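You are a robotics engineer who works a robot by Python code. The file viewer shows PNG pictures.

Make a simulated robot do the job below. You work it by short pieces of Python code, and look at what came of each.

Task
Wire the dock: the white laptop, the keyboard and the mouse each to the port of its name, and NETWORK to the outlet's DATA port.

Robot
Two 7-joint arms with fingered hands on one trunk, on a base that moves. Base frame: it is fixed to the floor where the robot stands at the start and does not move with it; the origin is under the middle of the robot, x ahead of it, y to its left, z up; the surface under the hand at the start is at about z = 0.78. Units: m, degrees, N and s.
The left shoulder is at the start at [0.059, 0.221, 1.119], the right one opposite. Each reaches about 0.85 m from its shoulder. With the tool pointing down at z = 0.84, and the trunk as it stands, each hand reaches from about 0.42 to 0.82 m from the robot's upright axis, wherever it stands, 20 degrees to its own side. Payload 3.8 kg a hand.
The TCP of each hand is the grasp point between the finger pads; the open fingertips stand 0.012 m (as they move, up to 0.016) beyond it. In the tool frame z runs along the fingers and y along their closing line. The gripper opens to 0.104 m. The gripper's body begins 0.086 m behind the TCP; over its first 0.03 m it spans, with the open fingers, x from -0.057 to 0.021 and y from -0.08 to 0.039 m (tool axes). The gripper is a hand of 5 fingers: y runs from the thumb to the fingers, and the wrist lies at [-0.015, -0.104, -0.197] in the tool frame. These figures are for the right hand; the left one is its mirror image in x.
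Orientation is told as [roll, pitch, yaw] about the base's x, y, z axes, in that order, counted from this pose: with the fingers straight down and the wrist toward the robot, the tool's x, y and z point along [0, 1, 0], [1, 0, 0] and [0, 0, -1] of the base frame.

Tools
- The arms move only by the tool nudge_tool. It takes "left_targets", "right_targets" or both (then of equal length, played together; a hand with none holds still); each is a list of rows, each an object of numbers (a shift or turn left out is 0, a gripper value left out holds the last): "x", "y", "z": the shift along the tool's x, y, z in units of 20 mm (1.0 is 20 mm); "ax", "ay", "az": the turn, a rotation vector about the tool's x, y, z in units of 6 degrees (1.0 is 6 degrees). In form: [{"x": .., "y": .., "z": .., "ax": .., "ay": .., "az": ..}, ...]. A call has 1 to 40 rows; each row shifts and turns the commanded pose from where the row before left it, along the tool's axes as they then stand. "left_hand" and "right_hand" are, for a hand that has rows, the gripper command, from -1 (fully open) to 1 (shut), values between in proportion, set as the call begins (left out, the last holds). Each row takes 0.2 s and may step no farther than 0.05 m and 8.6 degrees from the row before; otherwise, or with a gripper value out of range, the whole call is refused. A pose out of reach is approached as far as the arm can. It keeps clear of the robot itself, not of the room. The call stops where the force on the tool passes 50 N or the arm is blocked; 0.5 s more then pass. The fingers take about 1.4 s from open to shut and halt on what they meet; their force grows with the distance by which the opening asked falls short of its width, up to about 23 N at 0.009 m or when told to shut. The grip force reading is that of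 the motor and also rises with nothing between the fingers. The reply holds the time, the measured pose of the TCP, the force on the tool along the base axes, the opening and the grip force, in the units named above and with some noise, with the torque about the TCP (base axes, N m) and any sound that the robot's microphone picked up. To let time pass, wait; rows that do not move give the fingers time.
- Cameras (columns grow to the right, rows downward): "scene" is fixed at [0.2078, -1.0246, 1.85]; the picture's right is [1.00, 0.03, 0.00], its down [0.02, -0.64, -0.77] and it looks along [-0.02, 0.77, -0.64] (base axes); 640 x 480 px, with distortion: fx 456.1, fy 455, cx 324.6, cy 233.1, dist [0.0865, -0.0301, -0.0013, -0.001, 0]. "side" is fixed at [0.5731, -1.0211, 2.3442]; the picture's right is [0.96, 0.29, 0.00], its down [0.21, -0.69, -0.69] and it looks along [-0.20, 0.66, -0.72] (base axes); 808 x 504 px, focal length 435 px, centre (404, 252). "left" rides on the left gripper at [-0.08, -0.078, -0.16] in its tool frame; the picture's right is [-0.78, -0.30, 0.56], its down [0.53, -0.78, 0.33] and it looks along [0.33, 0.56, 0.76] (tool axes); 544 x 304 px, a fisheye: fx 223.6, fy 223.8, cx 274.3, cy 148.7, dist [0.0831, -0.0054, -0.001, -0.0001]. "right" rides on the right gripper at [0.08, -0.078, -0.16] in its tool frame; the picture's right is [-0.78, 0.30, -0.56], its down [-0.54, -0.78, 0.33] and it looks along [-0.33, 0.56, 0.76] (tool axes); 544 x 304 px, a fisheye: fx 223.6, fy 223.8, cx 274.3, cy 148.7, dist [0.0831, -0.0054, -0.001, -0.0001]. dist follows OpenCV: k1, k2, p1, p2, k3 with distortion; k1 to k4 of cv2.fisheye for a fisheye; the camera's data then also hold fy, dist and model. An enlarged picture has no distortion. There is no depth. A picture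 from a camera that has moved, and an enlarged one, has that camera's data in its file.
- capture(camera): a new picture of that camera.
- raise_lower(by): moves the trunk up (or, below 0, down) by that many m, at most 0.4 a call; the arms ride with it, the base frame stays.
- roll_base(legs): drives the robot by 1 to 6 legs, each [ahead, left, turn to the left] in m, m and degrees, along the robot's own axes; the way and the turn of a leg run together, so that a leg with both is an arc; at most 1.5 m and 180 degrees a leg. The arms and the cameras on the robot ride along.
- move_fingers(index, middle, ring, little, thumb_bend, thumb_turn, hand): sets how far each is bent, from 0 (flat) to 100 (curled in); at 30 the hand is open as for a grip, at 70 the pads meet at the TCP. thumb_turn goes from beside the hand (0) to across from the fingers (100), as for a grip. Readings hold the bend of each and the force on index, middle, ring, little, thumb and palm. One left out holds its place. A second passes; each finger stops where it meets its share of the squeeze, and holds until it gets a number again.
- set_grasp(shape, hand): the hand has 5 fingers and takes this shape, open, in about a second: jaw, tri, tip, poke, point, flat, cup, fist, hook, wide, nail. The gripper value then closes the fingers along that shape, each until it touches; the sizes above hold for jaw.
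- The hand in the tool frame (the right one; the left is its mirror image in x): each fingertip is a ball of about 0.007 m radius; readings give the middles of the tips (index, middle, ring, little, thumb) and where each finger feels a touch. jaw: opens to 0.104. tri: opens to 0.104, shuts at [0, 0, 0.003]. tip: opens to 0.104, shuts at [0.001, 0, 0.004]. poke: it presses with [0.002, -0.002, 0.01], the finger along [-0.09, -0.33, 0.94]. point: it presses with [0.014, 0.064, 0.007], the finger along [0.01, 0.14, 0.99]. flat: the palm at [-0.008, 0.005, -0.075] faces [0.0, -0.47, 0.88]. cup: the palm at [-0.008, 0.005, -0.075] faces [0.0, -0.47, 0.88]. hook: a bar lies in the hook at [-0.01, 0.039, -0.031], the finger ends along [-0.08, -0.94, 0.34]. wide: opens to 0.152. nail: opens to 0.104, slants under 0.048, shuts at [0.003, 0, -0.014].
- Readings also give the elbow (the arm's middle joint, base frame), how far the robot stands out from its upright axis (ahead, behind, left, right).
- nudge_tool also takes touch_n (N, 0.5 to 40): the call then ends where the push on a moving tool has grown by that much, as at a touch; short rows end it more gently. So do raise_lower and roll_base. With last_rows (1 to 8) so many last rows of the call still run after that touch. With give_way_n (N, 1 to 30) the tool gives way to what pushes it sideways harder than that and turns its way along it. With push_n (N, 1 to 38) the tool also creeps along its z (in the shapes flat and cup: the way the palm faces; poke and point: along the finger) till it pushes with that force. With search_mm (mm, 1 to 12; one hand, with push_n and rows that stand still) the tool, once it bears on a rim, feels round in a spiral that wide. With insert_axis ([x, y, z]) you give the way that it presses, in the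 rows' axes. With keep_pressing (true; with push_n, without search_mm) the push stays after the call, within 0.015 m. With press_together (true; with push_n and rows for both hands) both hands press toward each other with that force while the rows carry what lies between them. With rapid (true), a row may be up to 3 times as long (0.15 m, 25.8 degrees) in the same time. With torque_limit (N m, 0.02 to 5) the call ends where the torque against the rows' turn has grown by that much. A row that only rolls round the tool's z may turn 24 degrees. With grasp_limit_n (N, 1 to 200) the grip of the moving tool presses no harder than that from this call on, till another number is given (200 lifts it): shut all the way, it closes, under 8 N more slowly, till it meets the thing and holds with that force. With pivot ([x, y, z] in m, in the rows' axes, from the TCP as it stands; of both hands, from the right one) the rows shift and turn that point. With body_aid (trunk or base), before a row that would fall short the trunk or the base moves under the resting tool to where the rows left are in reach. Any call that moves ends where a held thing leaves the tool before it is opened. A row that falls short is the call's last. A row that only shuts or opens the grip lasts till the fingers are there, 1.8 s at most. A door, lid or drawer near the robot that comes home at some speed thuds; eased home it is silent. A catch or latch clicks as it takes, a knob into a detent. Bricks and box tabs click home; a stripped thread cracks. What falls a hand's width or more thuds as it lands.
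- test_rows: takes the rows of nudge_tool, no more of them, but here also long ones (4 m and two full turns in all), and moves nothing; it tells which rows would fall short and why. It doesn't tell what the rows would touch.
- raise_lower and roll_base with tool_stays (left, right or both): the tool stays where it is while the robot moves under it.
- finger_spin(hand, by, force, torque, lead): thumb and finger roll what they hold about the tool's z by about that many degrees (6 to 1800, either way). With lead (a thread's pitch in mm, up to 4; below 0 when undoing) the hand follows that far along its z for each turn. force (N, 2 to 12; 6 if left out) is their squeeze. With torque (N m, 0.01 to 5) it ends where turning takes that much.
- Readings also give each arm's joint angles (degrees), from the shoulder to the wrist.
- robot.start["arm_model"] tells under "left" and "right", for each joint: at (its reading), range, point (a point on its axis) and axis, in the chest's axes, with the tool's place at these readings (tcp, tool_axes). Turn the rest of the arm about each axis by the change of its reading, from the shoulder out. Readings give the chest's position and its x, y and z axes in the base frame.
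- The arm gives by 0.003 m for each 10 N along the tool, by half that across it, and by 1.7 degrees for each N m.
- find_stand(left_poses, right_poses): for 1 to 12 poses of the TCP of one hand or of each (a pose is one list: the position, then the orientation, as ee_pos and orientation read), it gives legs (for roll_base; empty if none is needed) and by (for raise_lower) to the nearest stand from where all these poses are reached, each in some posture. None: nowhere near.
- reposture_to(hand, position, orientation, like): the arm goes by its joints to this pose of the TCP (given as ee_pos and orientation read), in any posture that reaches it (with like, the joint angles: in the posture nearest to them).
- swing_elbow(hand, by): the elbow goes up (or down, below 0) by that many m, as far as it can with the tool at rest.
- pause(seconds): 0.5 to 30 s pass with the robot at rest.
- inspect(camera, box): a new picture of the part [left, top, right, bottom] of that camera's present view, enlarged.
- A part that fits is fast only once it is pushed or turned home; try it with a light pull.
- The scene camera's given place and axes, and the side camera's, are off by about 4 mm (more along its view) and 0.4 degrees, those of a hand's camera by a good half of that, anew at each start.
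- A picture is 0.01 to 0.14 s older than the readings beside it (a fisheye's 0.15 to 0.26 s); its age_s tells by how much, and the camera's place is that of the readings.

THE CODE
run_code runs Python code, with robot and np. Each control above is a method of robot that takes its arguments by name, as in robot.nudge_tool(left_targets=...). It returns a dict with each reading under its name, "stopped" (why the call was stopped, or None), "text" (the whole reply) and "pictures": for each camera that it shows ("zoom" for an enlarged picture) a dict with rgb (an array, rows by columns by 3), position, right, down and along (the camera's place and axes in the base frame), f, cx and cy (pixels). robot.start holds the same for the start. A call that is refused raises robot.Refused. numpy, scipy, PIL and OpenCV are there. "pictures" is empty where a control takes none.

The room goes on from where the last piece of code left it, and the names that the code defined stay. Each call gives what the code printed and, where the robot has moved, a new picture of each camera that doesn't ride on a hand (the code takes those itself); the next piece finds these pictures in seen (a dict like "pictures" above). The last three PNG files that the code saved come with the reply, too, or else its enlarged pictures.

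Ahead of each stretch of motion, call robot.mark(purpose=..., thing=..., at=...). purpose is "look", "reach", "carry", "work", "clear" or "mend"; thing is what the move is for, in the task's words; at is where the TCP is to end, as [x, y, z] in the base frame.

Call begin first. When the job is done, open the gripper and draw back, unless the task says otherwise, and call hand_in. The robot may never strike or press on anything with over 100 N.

Request:
begin()

```text
The code runs in /workdir/runs/start0.
time_s: 0.0
left_ee_pos: [0.5756, 0.2056, 1.0366]
left_orientation: [0.0, 0.0, 0.1]
left_ft_force: [0.0, 0.5, 0.9]
left_ft_torque: [0.02, 0.03, 0.01]
left_opening: 0.1038
left_gripper_force: 0.0
left_shape: jaw
left_bend: [30.0, 30.0, 30.0, 30.0, 30.0, 97.0]
left_finger forces: [0.0, 0.1, 0.0, 0.1, 0.0, 0.0]
left_fingertips: [[-0.0054, 0.0584, 0.0034], [0.0108, 0.0593, 0.0037], [0.0279, 0.0599, 0.0003], [0.0428, 0.0571, -0.019], [0.0001, -0.0596, 0.0012]]
left_joint angles: [61.6, 18.2, -13.0, 104.4, 22.6, -113.7, 18.1]
left_elbow: [0.2943, 0.3082, 0.9694]
right_ee_pos: [0.5371, -0.2567, 1.0701]
right_orientation: [0.1, 0.0, -0.1]
right_ft_force: [0.4, 0.3, 0.4]
right_ft_torque: [-0.02, 0.03, -0.02]
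right_opening: 0.1037
right_gripper_force: 0.1
right_shape: jaw
right_bend: [30.0, 30.0, 30.0, 30.0, 30.0, 97.0]
right_finger forces: [0.1, 0.0, 0.0, 0.0, 0.0, 0.1]
right_fingertips: [[0.0055, 0.0583, 0.0031], [-0.0109, 0.0584, 0.0043], [-0.0282, 0.059, -0.0001], [-0.0435, 0.0565, -0.0188], [0.0004, -0.0591, 0.0012]]
right_joint angles: [72.4, 50.1, -29.0, 110.2, 56.9, -103.8, 35.0]
right_elbow: [0.2486, -0.4341, 1.0511]
trunk travel left (down, up): [-0.2, 0.256]
robot x, y, heading: [0.003, 0.0008, -0.1]
stands out: [0.652, 0.316, 0.373, 0.516]
chest position: [0.0212, -0.0001, 1.1259]
chest axes: [[0.9851, 0.0, -0.1722], [0.0, 1.0, 0.0], [0.1722, 0.0, 0.9851]]
at 0 s; pictures: scene, side
```

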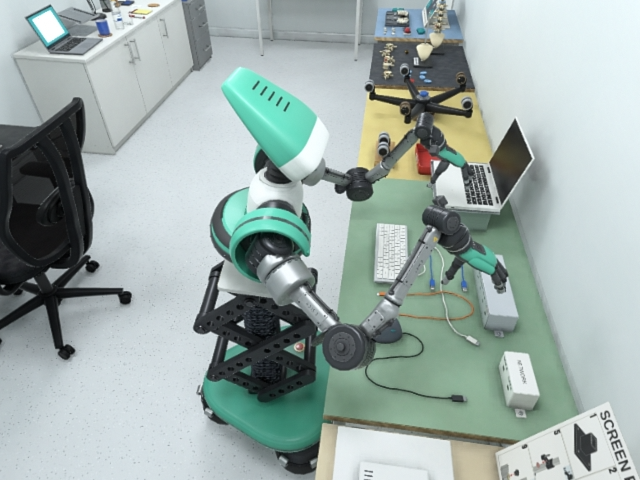

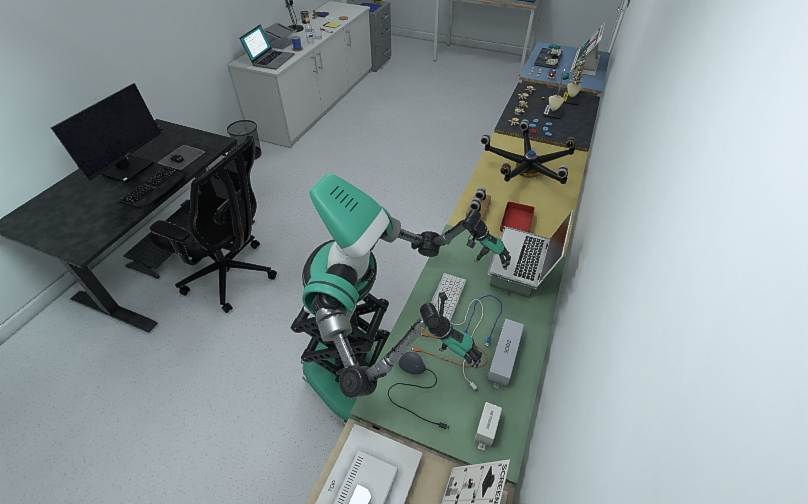

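```python
import PIL.Image as I, cv2
print(robot.start.keys())
print(robot.start['arm_model'])
def save(p,name):
    I.fromarray(p['rgb']).save(name)
r=robot.inspect(camera='scene',box=[340,170,580,440]); 
print(r.keys()); z=r['pictures']['zoom']; print({k:v for k,v in z.items() if k!='rgb'}, z['rgb'].shape); save(z,'a.png')
r=robot.capture(camera='left'); p=r['pictures']['left']; save(p,'b.png');print({k:v for k,v in p.items() if k!='rgb'})
r=robot.capture(camera='right'); p=r['pictures']['right']; save(p,'c.png');print({k:v for k,v in p.items() if k!='rgb'})
```

```text
dict_keys(['stopped', 'text', 'time_s', 'left_ee_pos', 'left_orientation', 'left_ft_force', 'left_ft_torque', 'left_opening', 'left_gripper_force', 'left_shape', 'left_bend', 'left_finger forces', 'left_fingertips', 'left_joint angles', 'left_elbow', 'right_ee_pos', 'right_orientation', 'right_ft_force', 'right_ft_torque', 'right_opening', 'right_gripper_force', 'right_shape', 'right_bend', 'right_finger forces', 'right_fingertips', 'right_joint angles', 'right_elbow', 'trunk travel left (down, up)', 'robot x, y, heading', 'stands out', 'chest position', 'chest axes', 'pictures', 'arm_model'])
{'left': {'at': [61.55, 18.24, -12.98, 104.44, 22.6, -113.71, 18.11], 'range': [[-66.0, 170.0], [-23.0, 147.0], [-147.0, 147.0], [2.0, 144.0], [-164.0, 164.0], [-115.0, 115.0], [-172.0, 172.0]], 'point': [[0.0396, 0.1521, 0.0002], [0.0396, 0.2211, 0.0002], [0.1128, 0.2485, -0.0394], [0.2991, 0.3062, -0.1075], [0.3585, 0.2837, -0.0188], [0.4256, 0.2202, 0.1842], [0.4657, 0.2202, 0.1466]], 'axis': [[0.0, -1.0, 0.0], [0.4761, 0.0, 0.8794], [-0.8352, -0.3129, 0.4522], [0.1612, -0.9255, -0.3427], [-0.3009, 0.2846, -0.9102], [-0.2124, -0.9505, -0.227], [-0.7303, 0.0001, 0.6831]], 'slides': [False, False, False, False,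 False, False, False], 'tcp': [0.5624, 0.2052, 0.0078], 'tool_axes': [[0.0, 1.0, -0.0001], [0.9851, 0.0, 0.1721], [0.1721, -0.0001, -0.9851]]}, 'right': {'at': [72.42, 50.05, -29.01, 110.15, 56.94, -103.82, 35.01], 'range': [[-66.0, 170.0], [-23.0, 147.0], [-147.0, 147.0], [2.0, 144.0], [-164.0, 164.0], [-115.0, 115.0], [-172.0, 172.0]], 'point': [[0.0396, -0.152, 0.0002], [0.0396, -0.2211, 0.0002], [0.0932, -0.2882, -0.0168], [0.2367, -0.4357, -0.035], [0.2988, -0.3954, 0.045], [0.3812, -0.2713, 0.211], [0.4214, -0.2713, 0.1734]], 'axis': [[0.0, -1.0, 0.0], [-0.3018, 0.0, -0.9534], [0.6121, -0.7667, -0.1938], [-0.4928, -0.5615, 0.6648], [0.3696, 0.5565, 0.7441], [0.3914, -0.8195, 0.4185], [0.7301, -0.0003, -0.6834]], 'slides': [False, False, False, False, False, False, False], 'tcp': [0.518, -0.2564, 0.0346], 'tool_axes': [[0.0008, 1.0, 0.0004], [0.9851, -0.0009, 0.1718], [0.1718, 0.0003, -0.9851]]}}
dict_keys(['stopped', 'text', '1.79 times; it has an f, cx and cy of its own', 'pictures'])
{'position': array([ 0.2078, -1.0246,  1.85  ]), 'right': array([0.9997, 0.0264, 0.    ]), 'down': array([ 0.0168, -0.6364, -0.7712]), 'along': array([-0.0204,  0.7709, -0.6366]), 'f': 818.3, 'cx': 82.1, 'cy': 113.1, 'age_s': 0.04} (480, 640, 3)
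{'position': array([0.4984, 0.1267, 1.1958]), 'right': array([-0.2957, -0.7766, -0.5562]), 'down': array([-0.7775,  0.534 , -0.3323]), 'along': array([ 0.555 ,  0.3342, -0.7617]), 'f': 223.6, 'cx': 274.3, 'cy': 148.7, 'fy': 223.8, 'dist': array([ 0.0831, -0.0054, -0.001 , -0.0001]), 'model': 'fisheye', 'age_s': 0.228}
{'position': array([ 0.4579, -0.1742,  1.2285]), 'right': array([ 0.2952, -0.777 ,  0.556 ]), 'down': array([-0.7777, -0.5334, -0.3326]), 'along': array([ 0.5549, -0.3343, -0.7617]), 'f': 223.6, 'cx': 274.3, 'cy': 148.7, 'fy': 223.8, 'dist': array([ 0.0831, -0.0054, -0.001 , -0.0001]), 'model': 'fisheye', 'age_s': 0.232}
at 0 s; pictures: a.png, b.png, c.png
```

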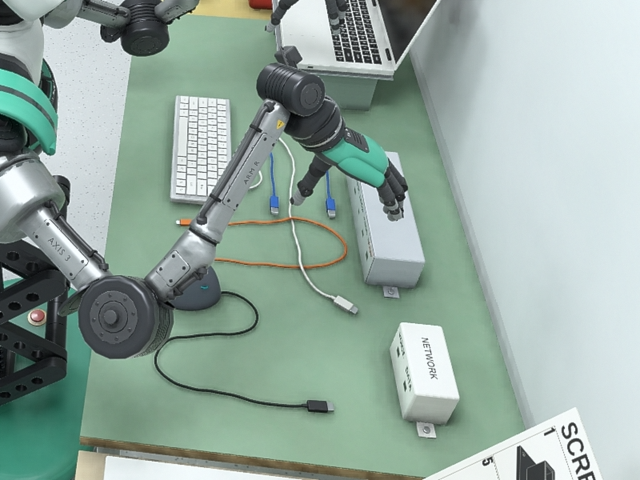

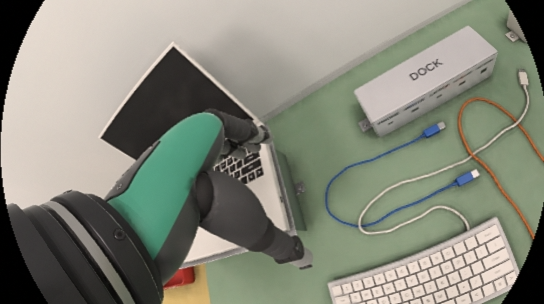

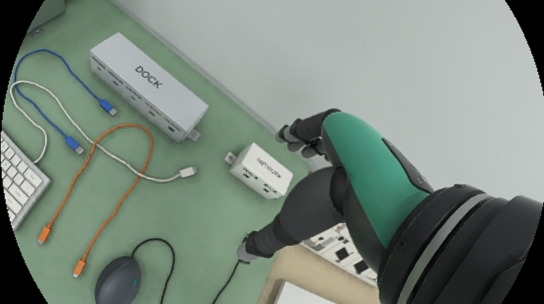

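```python
def zoom(cam,box,name=None):
    r=robot.inspect(camera=cam,box=box); z=r['pictures']['zoom']
    if name: save(z,name)
    return z
Z={}
Z['r_dock']=zoom('right',[80,30,220,150],'a.png')
Z['l_dock']=zoom('left',[350,20,510,150],'b.png')
Z['r_out']=zoom('right',[210,130,310,210],'c.png')
for k,z in Z.items(): print(k,{k:v for k,v in z.items() if k!='rgb'}, z['rgb'].shape)
```

```text
r_dock {'position': array([ 0.4579, -0.1742,  1.2285]), 'right': array([ 0.2952, -0.777 ,  0.556 ]), 'down': array([-0.7777, -0.5334, -0.3326]), 'along': array([ 0.5549, -0.3343, -0.7617]), 'f': 571.9, 'cx': 684.7, 'cy': 478.7, 'age_s': 0.232} (544, 544, 3)
l_dock {'position': array([0.4984, 0.1267, 1.1958]), 'right': array([-0.2957, -0.7766, -0.5562]), 'down': array([-0.7775,  0.534 , -0.3323]), 'along': array([ 0.555 ,  0.3342, -0.7617]), 'f': 394.3, 'cx': -137.7, 'cy': 456.0, 'age_s': 0.228} (544, 544, 3)
r_out {'position': array([ 0.4579, -0.1742,  1.2285]), 'right': array([ 0.2952, -0.777 ,  0.556 ]), 'down': array([-0.7777, -0.5334, -0.3326]), 'along': array([ 0.5549, -0.3343, -0.7617]), 'f': 1173.9, 'cx': 351.3, 'cy': 154.7, 'age_s': 0.232} (544, 544, 3)
at 0 s; pictures: a.png, b.png, c.png
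```

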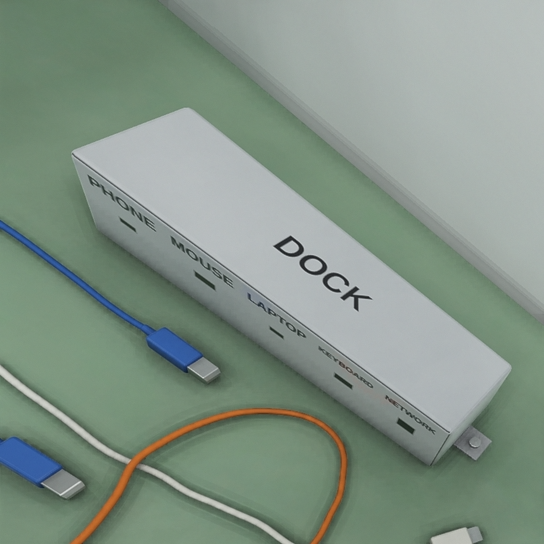

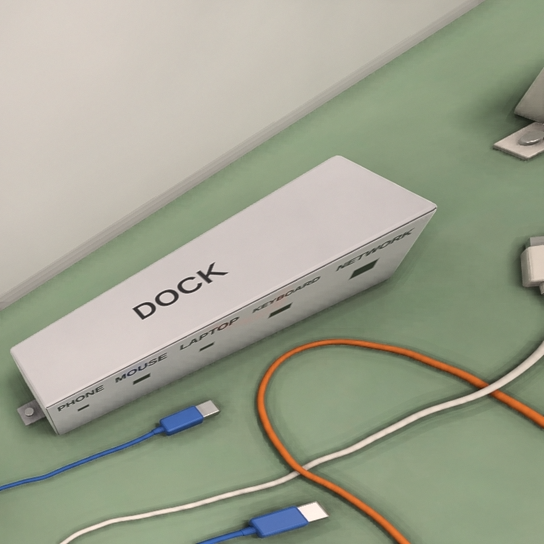

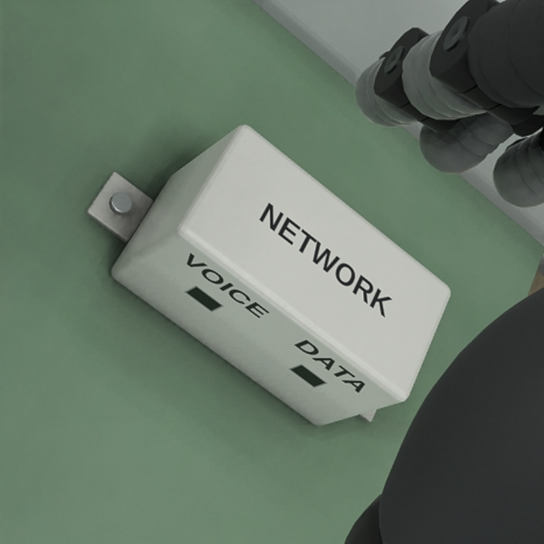

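```python
Z['r_blue']=zoom('right',[55,90,135,170],'a.png')
Z['r_or']=zoom('right',[25,215,105,295],'b.png')
Z['r_wh']=zoom('right',[160,145,215,200],'c.png')
```

```text
at 0 s; pictures: a.png, b.png, c.png
```

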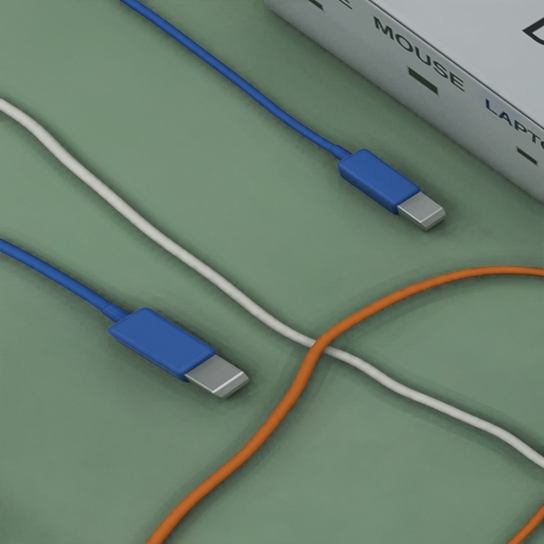

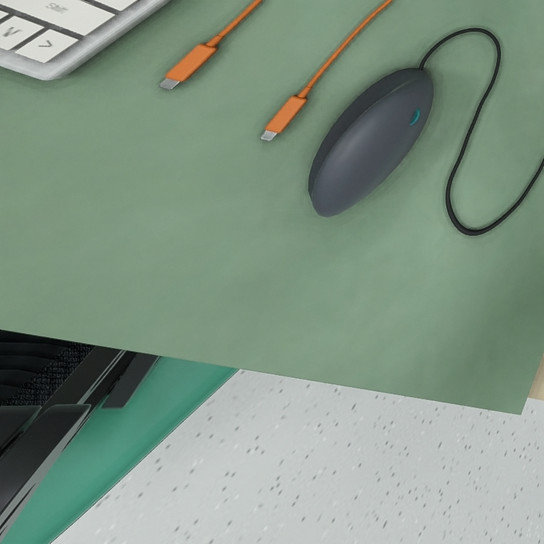

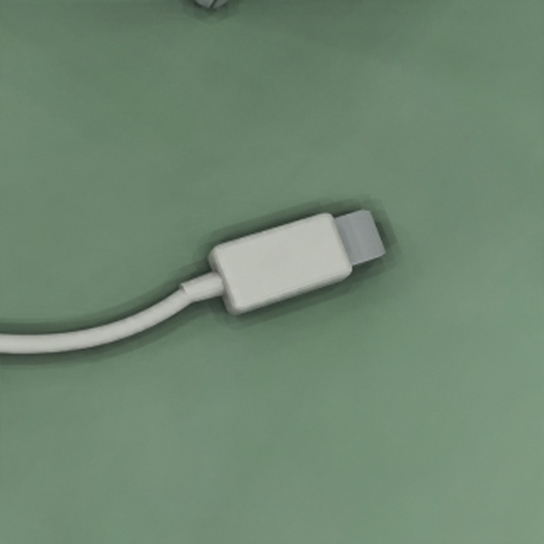

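```python
Z['s_lap']=zoom('scene',[420,150,530,240],'a.png')
Z['l_lap']=zoom('left',[240,120,360,260],'b.png')
Z['l_blue']=zoom('left',[410,110,490,195],'c.png')
```

```text
at 0 s; pictures: a.png, b.png, c.png
```

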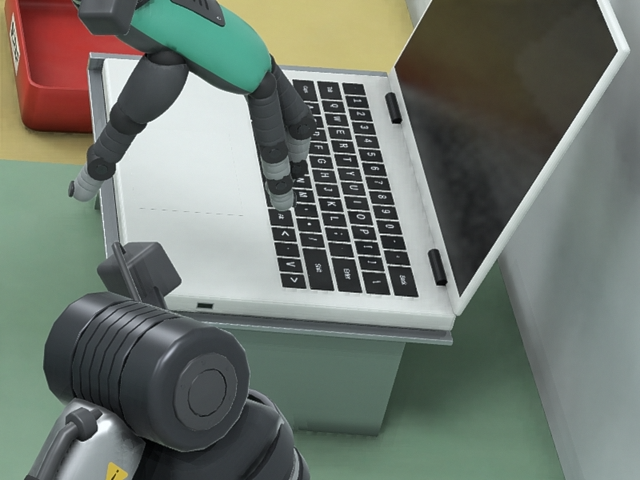

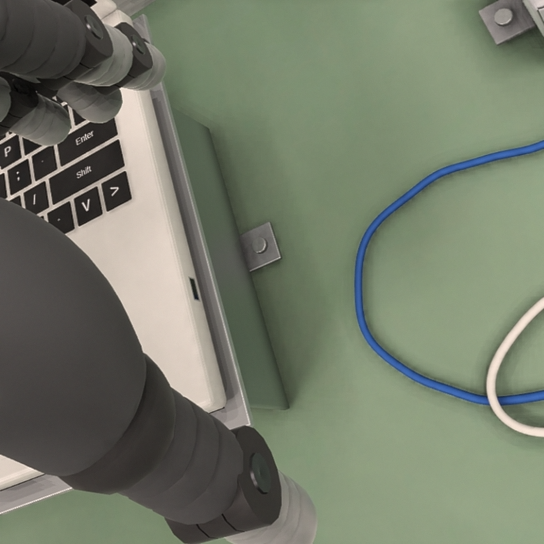

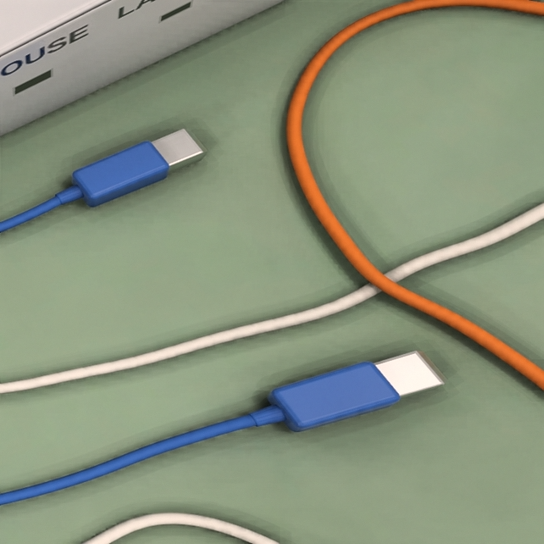

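```python
from scipy.spatial.transform import Rotation as Rot
from scipy.optimize import least_squares
np.set_printoptions(precision=4,suppress=True,linewidth=160)
def camR(c): return np.array([c['right'],c['down'],c['along']],float)
def proj(c,P):
    P=np.atleast_2d(np.asarray(P,float)); q=(P-c['position'])@camR(c).T
    f=c['f']; fy=c.get('fy',f)
    if c.get('model')=='fisheye':
        r=np.hypot(q[:,0],q[:,1])+1e-12; th=np.arctan2(r,q[:,2]); k=c['dist']
        td=th*(1+k[0]*th**2+k[1]*th**4+k[2]*th**6+k[3]*th**8)
        x=q[:,0]/r*td; y=q[:,1]/r*td
    else:
        x=q[:,0]/q[:,2]; y=q[:,1]/q[:,2]
        if 'dist' in c:
            k1,k2,p1,p2,k3=c['dist']; r2=x*x+y*y; d=1+k1*r2+k2*r2**2+k3*r2**3
            x,y=x*d+2*p1*x*y+p2*(r2+2*x*x), y*d+p1*(r2+2*y*y)+2*p2*x*y
    return np.stack([f*x+c['cx'],fy*y+c['cy']],1)
def ray(c,uv):
    f=c['f']; fy=c.get('fy',f); x=(uv[0]-c['cx'])/f; y=(uv[1]-c['cy'])/fy
    if c.get('model')=='fisheye':
        td=np.hypot(x,y); k=c['dist']; th=td
        for _ in range(30): th=td/(1+k[0]*th**2+k[1]*th**4+k[2]*th**6+k[3]*th**8)
        d=np.array([x/td*np.sin(th),y/td*np.sin(th),np.cos(th)])
    elif 'dist' in c:
        u=cv2.undistortPoints(np.array([[[x,y]]]),np.eye(3),np.array(c['dist']))[0,0]; d=np.array([u[0],u[1],1])
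    else: d=np.array([x,y,1.])
    d=camR(c).T@d; return d/np.linalg.norm(d)
def onz(c,uv,z):
    d=ray(c,uv); return c['position']+d*(z-c['position'][2])/d[2]
def onplane(c,uv,p0,n):
    d=ray(c,uv); return c['position']+d*np.dot(np.array(p0)-c['position'],n)/np.dot(d,n)
def tri(obs):
    A=np.zeros((3,3));b=np.zeros(3)
    for c,uv in obs:
        d=ray(c,uv);M=np.eye(3)-np.outer(d,d);A+=M;b+=M@c['position']
    P=np.linalg.solve(A,b)
    e=[np.linalg.norm(np.cross(P-c['position'],ray(c,uv)))*1000 for c,uv in obs]
    return P,np.round(e,1)
def warp(c,origin,ex,ey,w,h,res):
    # plane picture: pixel (i,j) -> origin+ex*i*res+ey*j*res
    ii,jj=np.meshgrid(np.arange(w),np.arange(h))
    P=np.array(origin)+ii.reshape(-1,1)*res*np.array(ex)+jj.reshape(-1,1)*res*np.array(ey)
    uv=proj(c,P).astype(np.float32)
    return cv2.remap(c['rgb'],uv[:,0].reshape(h,w),uv[:,1].reshape(h,w),cv2.INTER_CUBIC)
C0={k:robot.capture(camera=k)['pictures'][k] for k in ['left','right','scene','side']}
print({k:v for k,v in C0['scene'].items() if k!='rgb'})
print('dock corners')
for a,b in [((71,153),(47,408)),((190,108),(10,350)),((513,369),(337,154)),((450,432),(438,208)),((127,225),(83,408)),((204,280),(141,379)),((277,333),(207,347)),((343,381),(280,310)),((405,427),(364,269)),((475,441),None)]:
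    if b: print(tri([(Z['r_dock'],a),(Z['l_dock'],b)]))
print('blue')
for a,b in [((379,178),(121,168)),((162,341),(335,393)),((322,345),(382,284))]:
    print(tri([(Z['r_blue'],a),(Z['l_blue'],b)]))
```

```text
{'position': array([ 0.2078, -1.0246,  1.85  ]), 'right': array([0.9997, 0.0264, 0.    ]), 'down': array([ 0.0168, -0.6364, -0.7712]), 'along': array([-0.0204,  0.7709, -0.6366]), 'f': 456.1, 'cx': 324.6, 'cy': 233.1, 'fy': 455.0, 'dist': array([ 0.0865, -0.0301, -0.0013, -0.001 ,  0.    ]), 'model': 'radial', 'age_s': 0.04}
dock corners
(array([0.6837, 0.0924, 0.8404]), array([0.3, 0.3]))
(array([0.7639, 0.0859, 0.8377]), array([0.1, 0.1]))
(array([ 0.7333, -0.1737,  0.8446]), array([1.8, 1.8]))
(array([ 0.6547, -0.1631,  0.8475]), array([0., 0.]))
(array([0.6795, 0.0648, 0.8097]), array([0.1, 0.1]))
(array([0.6737, 0.0144, 0.812 ]), array([0., 0.]))
(array([ 0.668 , -0.0365,  0.8127]), array([0.1, 0.1]))
(array([ 0.6623, -0.086 ,  0.8149]), array([0.4, 0.4]))
(array([ 0.6562, -0.1356,  0.8161]), array([0.6, 0.6]))
blue
(array([0.6343, 0.0062, 0.7852]), array([0., 0.]))
(array([0.5332, 0.01  , 0.7861]), array([1.1, 1.1]))
(array([ 0.5587, -0.0254,  0.7803]), array([1.4, 1.4]))
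at 0 s; pictures: none, as the robot has not moved
```

```python
def zoomat(cam,P,half,name=None,c=None):
    c=c or robot.capture(camera=cam)['pictures'][cam]
    u,v=proj(c,P)[0]
    H,W=c['rgb'].shape[:2]
    hx=half*(W/H if cam in('scene','side') else 1)
    return zoom(cam,[int(round(max(0,u-hx))),int(round(max(0,v-half))),int(round(min(W,u+hx))),int(round(min(H,v+half)))],name)
def mosaic(ims,name,cols=2):
    ims=[i['rgb'] if isinstance(i,dict) else i for i in ims]
    h=max(i.shape[0] for i in ims); w=max(i.shape[1] for i in ims); rows=(len(ims)+cols-1)//cols
    M=np.zeros((rows*h,cols*w,3),np.uint8)
    for k,i in enumerate(ims): M[(k//cols)*h:(k//cols)*h+i.shape[0],(k%cols)*w:(k%cols)*w+i.shape[1]]=i
    I.fromarray(M).save(name)
zs=[zoomat('right',[0.6562,-0.1356,0.814],14),zoomat('right',[0.6623,-0.086,0.814],14),zoomat('right',[0.668,-0.0365,0.813],14),zoomat('left',[0.6737,0.0144,0.812],14)]
mosaic(zs,'a.png'); print([z['f'] for z in zs])
zs=[zoom('right',[30,222,58,250]),zoom('right',[66,253,94,281]),zoomat('left',[0.5332,0.0,0.786],16),zoom('right',[175,158,203,186])]
mosaic(zs,'b.png'); print([z['f'] for z in zs])
zs=[zoom('scene',[440,385,480,415]),zoom('scene',[455,328,491,355]),zoom('scene',[370,280,406,307]),zoom('scene',[440,195,480,225])]
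mosaic(zs,'c.png'); print([z['f'] for z in zs])
```

```text
[2029.4, 2029.4, 2029.4, 2029.4]
[1297.3, 1613.9, 1904.9, 2029.4]
[7142.2, 7142.2, 7142.2, 7142.2]
at 0 s; pictures: a.png, b.png, c.png
```

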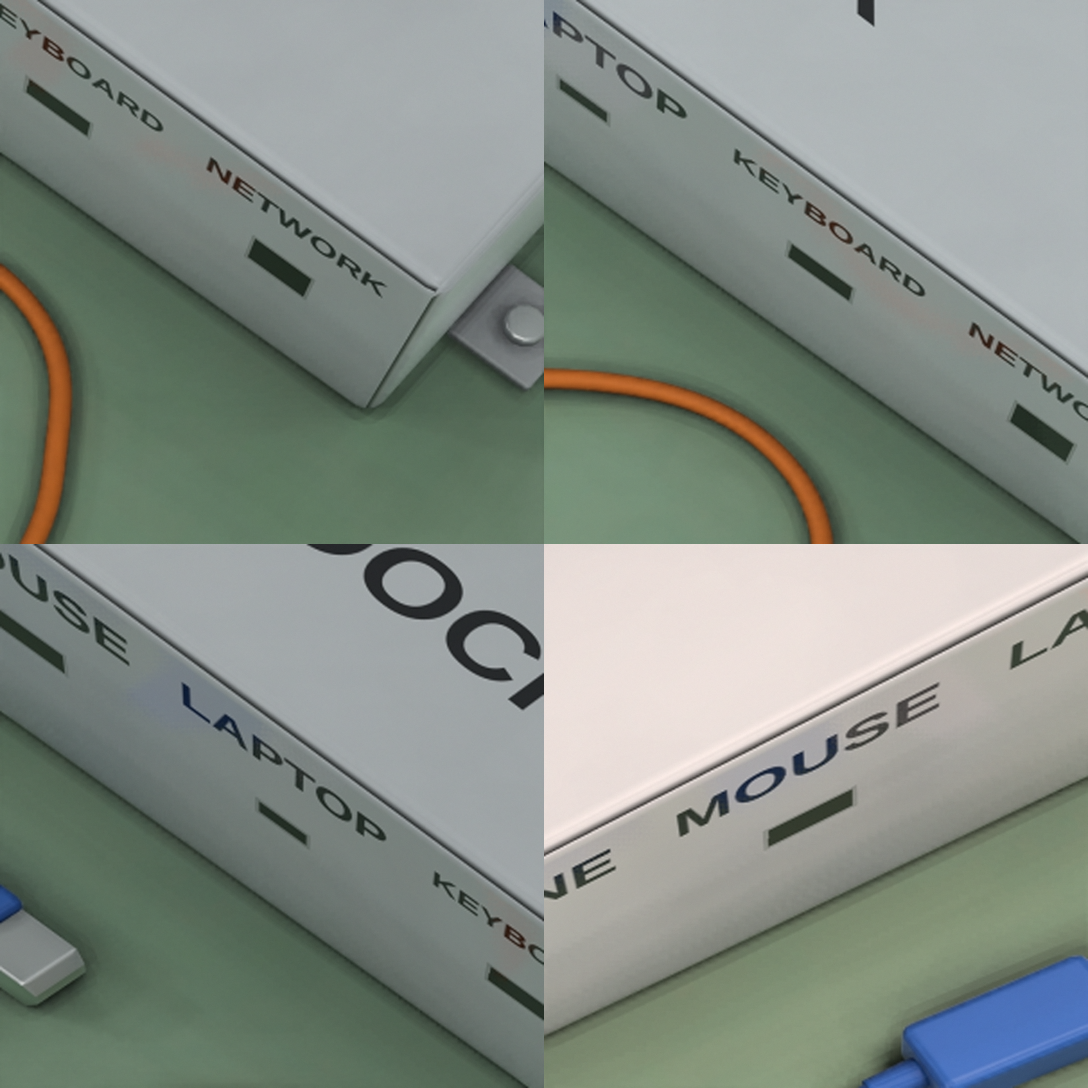

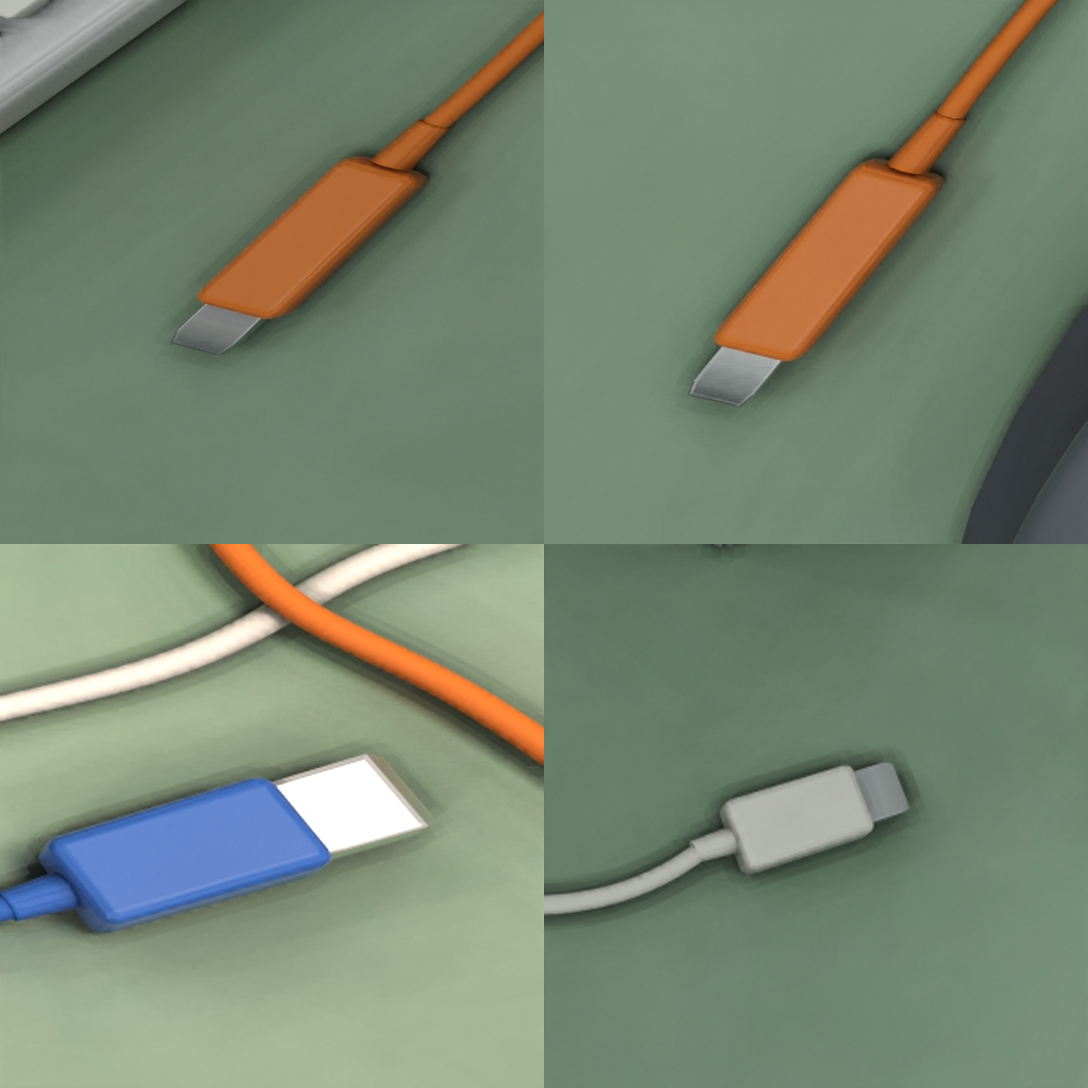

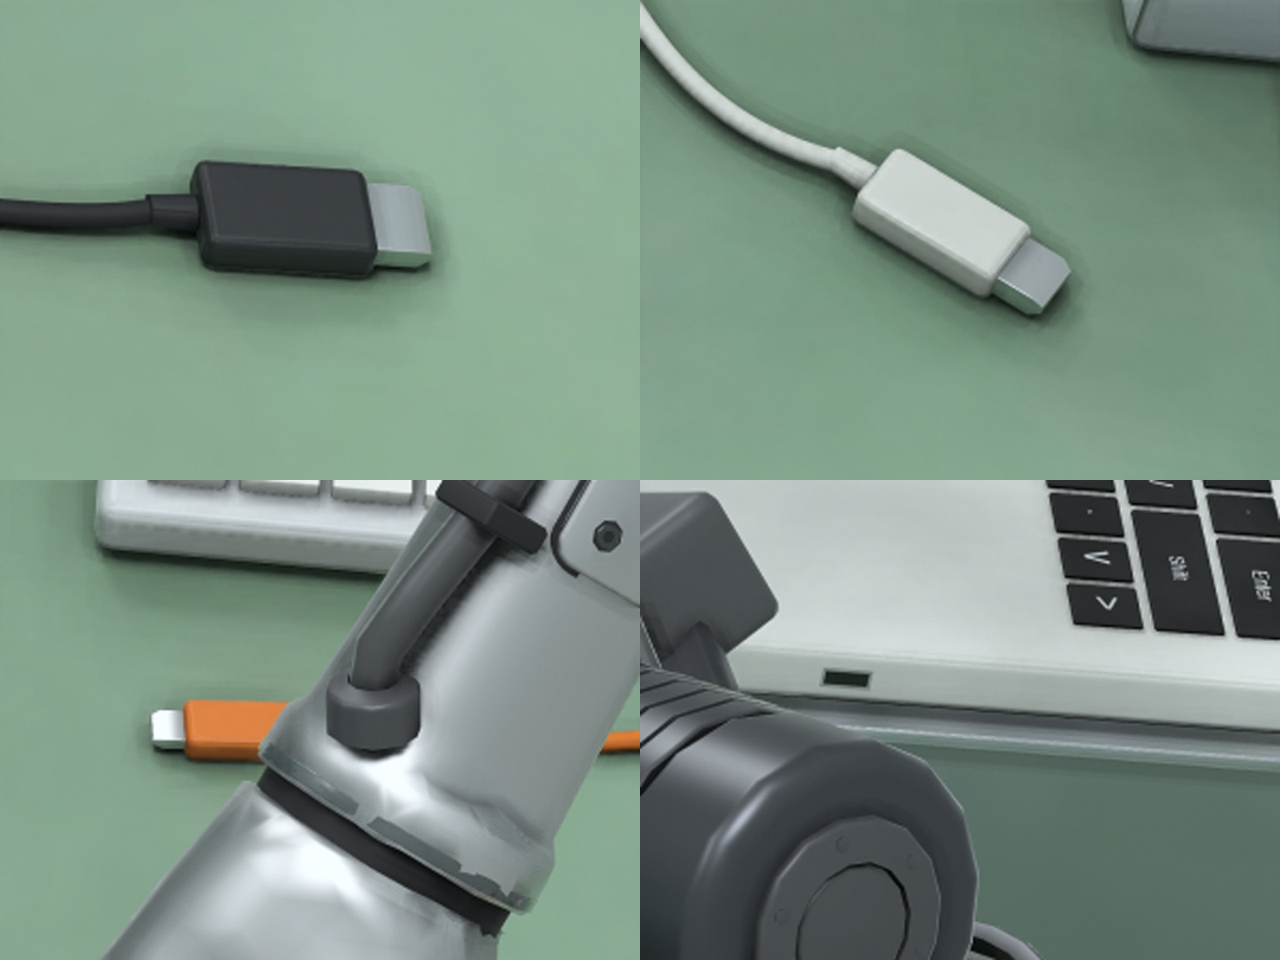

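```python
def topview(c,x0,x1,y0,y1,z,res):
    # up = +x, left = +y
    return warp(c,[x1,y1,z],[0,-1,0],[-1,0,0],int((y1-y0)/res),int((x1-x0)/res),res)
def grid(im,x0,x1,y0,y1,res,step=0.05):
    im=im.copy()
    for x in np.arange(np.ceil(x0/step)*step,x1,step):
        j=int(round((x1-x)/res)); cv2.line(im,(0,j),(12,j),(255,0,0),1); cv2.putText(im,'%.2f'%x,(14,j+4),0,0.4,(255,0,0),1)
    for y in np.arange(np.ceil(y0/step)*step,y1,step):
        i=int(round((y1-y)/res)); cv2.line(im,(i,0),(i,12),(255,0,0),1); cv2.putText(im,'%.2f'%y,(i-16,24),0,0.4,(255,0,0),1)
    return im
B=(0.3,0.85,-0.5,0.4)
zs=zoom('scene',[320,170,600,440])
zr=zoom('right',[0,0,300,304]); zl=zoom('left',[250,0,544,304])
for n,c in (('a.png',zs),('b.png',C0['right']),('c.png',C0['left'])):
    I.fromarray(grid(topview(c,*B,0.783,0.00075),*B,0.00075)).save(n)
```

```text
at 0 s; pictures: a.png, b.png, c.png
```

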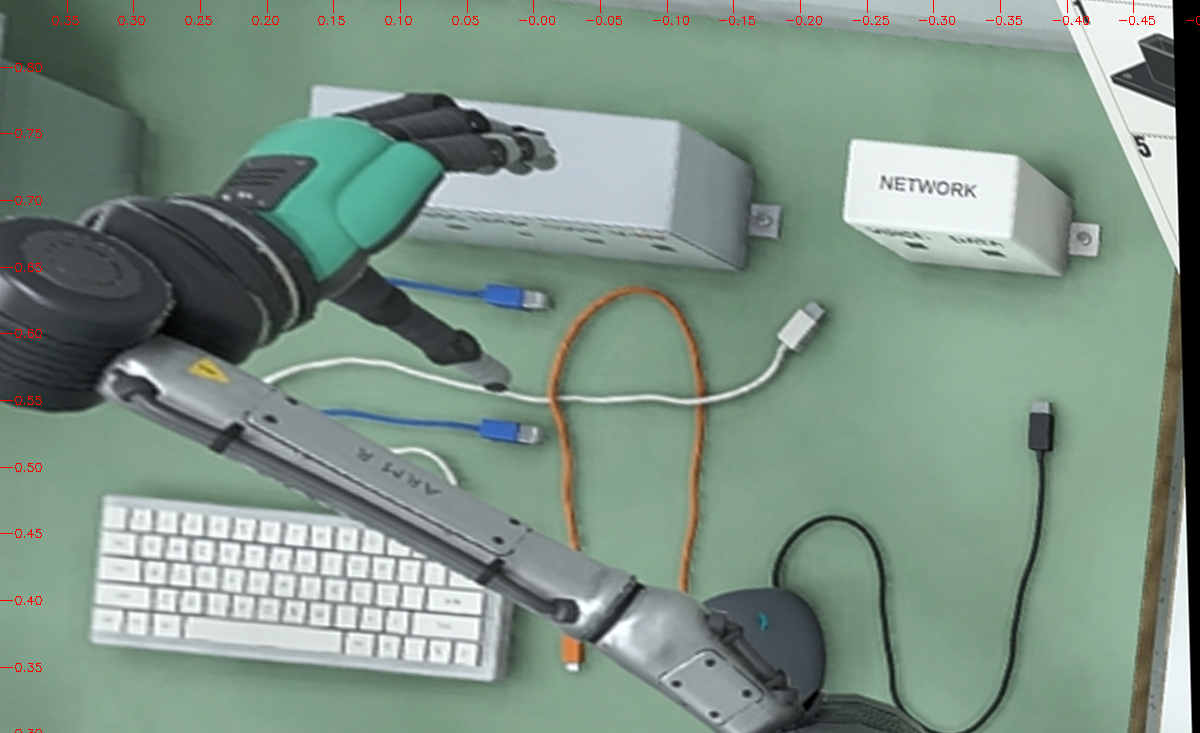

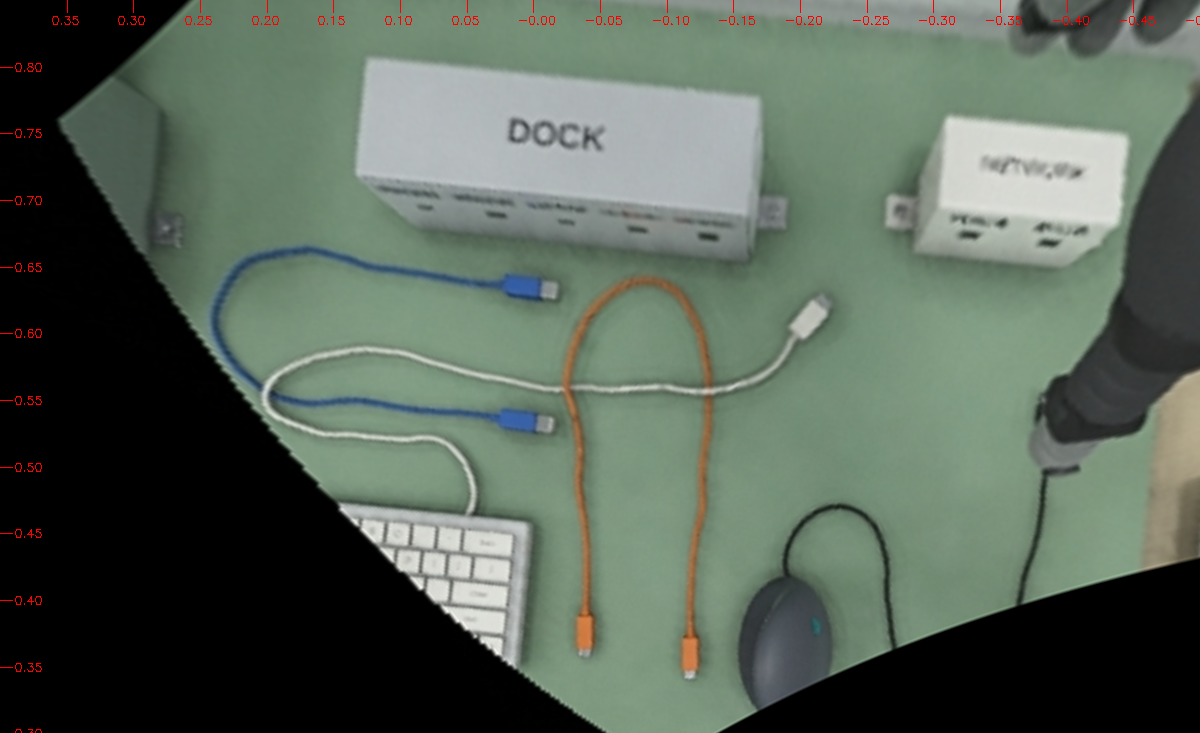

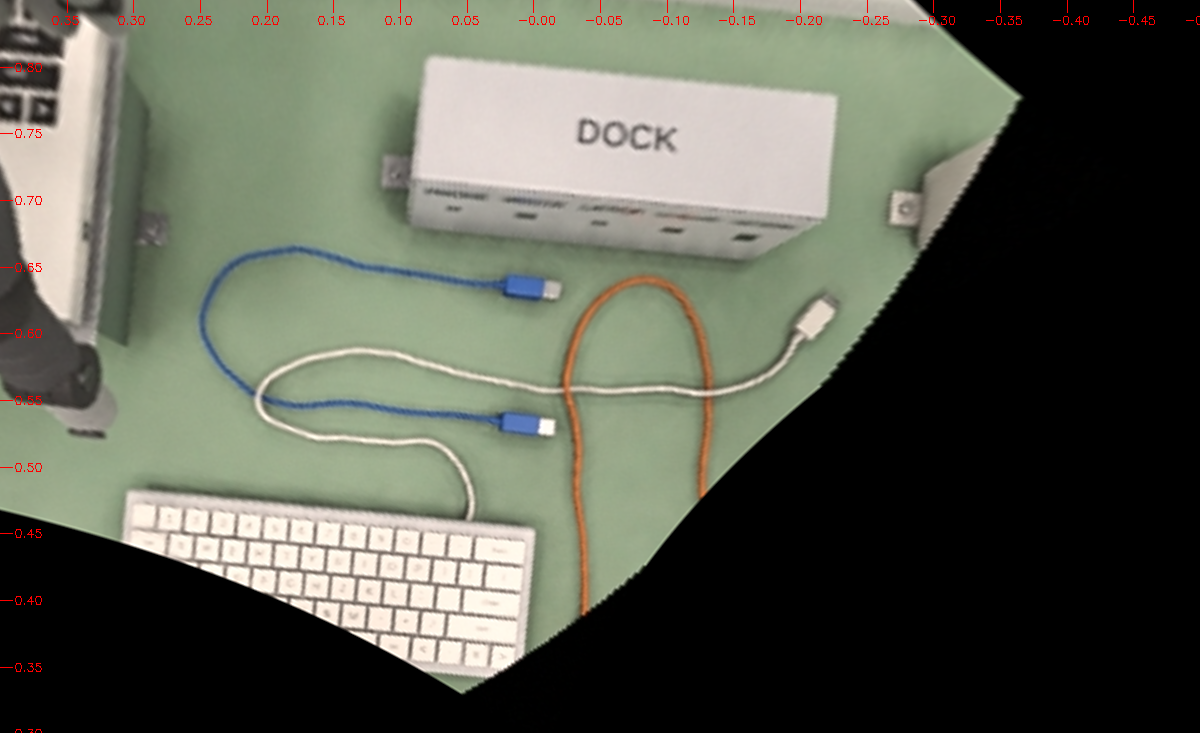

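```python
R0=np.array([[0,1,0],[1,0,0],[0,0,-1]],float).T
def Rof(o): return Rot.from_euler('xyz',o,degrees=True).as_matrix()@R0
def oof(R): return Rot.from_matrix(R@R0.T).as_euler('xyz',degrees=True)
AM=robot.start['arm_model']
def fk(h,q,full=False):
    m=AM[h]; R=np.eye(3); t=np.zeros(3); pts=[]
    for i in range(7):
        a=np.array(m['axis'][i]);a=a/np.linalg.norm(a);p=np.array(m['point'][i])
        pts.append(R@p+t)
        Ri=Rot.from_rotvec(a*np.radians(q[i]-m['at'][i])).as_matrix()
        t=R@(p-Ri@p)+t; R=R@Ri
    T=np.array(m['tool_axes']).T
    if full: return R@np.array(m['tcp'])+t,R@T,np.array(pts)
    return R@np.array(m['tcp'])+t,R@T
S=robot.start
cp=np.array(S['chest position']); cA=np.array(S['chest axes']).T
for h in ('left','right'):
    p,R=fk(h,S[h+'_joint angles']); print(h,cp+cA@p,oof(cA@R))
def ik(h,P,R,q0,cp,cA,wmid=0.02):
    rg=np.array(AM[h]['range']); mid=rg.mean(1); hw=(rg[:,1]-rg[:,0])/2
    Pc=cA.T@(np.array(P)-cp); Rc=cA.T@R
    def f(q):
        p,r=fk(h,q)
        return np.r_[(p-Pc)*100,Rot.from_matrix(r@Rc.T).as_rotvec()*20,wmid*((q-mid)/hw)**3*3]
    s=least_squares(f,np.clip(q0,rg[:,0]+.1,rg[:,1]-.1),bounds=(rg[:,0],rg[:,1]),max_nfev=60)
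    return s.x,np.linalg.norm(s.fun[:6])
LP={'orB':([0.36,-0.118,0.785],-90),'dockL':([0.65,-0.035,0.812],83.4),'wh':([0.61,-0.207,0.785],45),'dockK':([0.645,-0.084,0.812],83.4),
'bk':([0.53,-0.385,0.785],90),'dockM':([0.657,0.016,0.812],83.4),'b1':([0.634,0.006,0.785],-6),'b2':([0.533,0.01,0.785],-6),'dockN':([0.64,-0.134,0.812],83.4),'data':([0.635,-0.365,0.812],83.4)}
for k,(p,y) in LP.items():
    print(k,robot.find_stand(left_poses=[list(p)+[0,0,y]])['text'])
print('all',robot.find_stand(left_poses=[list(p)+[0,0,y] for p,y in LP.values()])['text'])
print('R',robot.find_stand(right_poses=[[0.375,-0.04,0.785,0,0,90],[0.63,0.25,0.89,0,0,-6.6]])['text'])
```

```text
left [0.5767 0.2048 1.037 ] [-0.016  -0.0106 -0.0379]
right [ 0.5374 -0.2568  1.0708] [-0.0365 -0.0319 -0.0725]
orB legs: []
by: 0.0
dockL legs: [[0.075, -0.075, 0.0], [0.0, 0.0, -15.0]]
by: -0.1
wh legs: [[0.075, -0.075, 0.0], [0.0, 0.0, -15.0]]
by: -0.1
dockK legs: [[0.075, -0.075, 0.0], [0.0, 0.0, -15.0]]
by: -0.1
bk legs: [[0.075, -0.075, 0.0], [0.0, 0.0, -60.0]]
by: -0.1
dockM legs: [[0.15, 0.0, 0.0]]
by: -0.1
b1 legs: []
by: -0.1
b2 legs: []
by: 0.0
dockN legs: [[0.075, -0.075, 0.0], [0.0, 0.0, -30.0]]
by: -0.1
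data legs: [[0.0, -0.15, 0.0], [0.0, 0.0, -60.0]]
by: -0.1
all legs: [[-0.075, -0.3, 0.0], [0.0, 0.0, -30.0]]
by: -0.2
R legs: [[0.075, 0.15, 0.0]]
by: 0.0
at 0 s; pictures: scene, side
```

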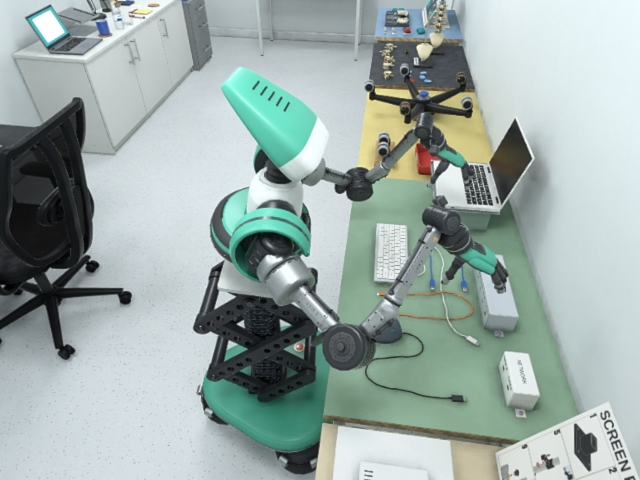

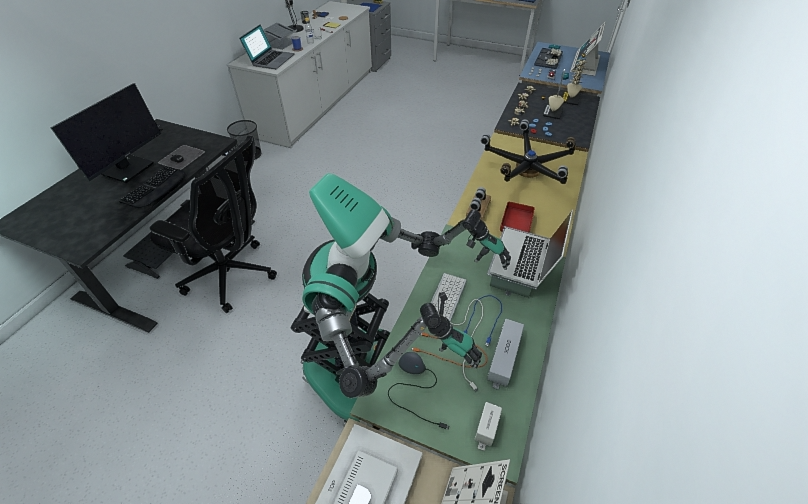

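```python
def tool(r,h): return np.array(r[h+'_ee_pos']),Rof(r[h+'_orientation'])
p,R=tool(S,'right')
tips=p+np.array(S['right_fingertips'])@R.T
zs=[zoomat('right',tips[0],25),zoomat('right',tips[4],25),zoomat('scene',tips[0],16),zoomat('scene',tips[4],16)]
for z in zs:
    im=z['rgb'].copy()
    for t,uv in zip(tips,proj(z,tips)):
        d=np.linalg.norm(t-z['position']); cv2.circle(im,(int(uv[0]),int(uv[1])),int(0.007*z['f']/d),(255,0,0),1)
    z['ann']=im
mosaic([z['ann'] for z in zs],'a.png')
Z['tips0']=zs
z=zoom('scene',[410,195,530,305],'b.png')
print(onz(C0['scene'],(323,417),0.78),onz(C0['scene'],(352,200),0.78),onz(C0['scene'],(545,447),0.78))
```

```text
[ 0.1886 -0.4396  0.78  ] [0.2786 0.4844 0.78  ] [ 0.7021 -0.492   0.78  ]
at 0 s; pictures: a.png, b.png
```

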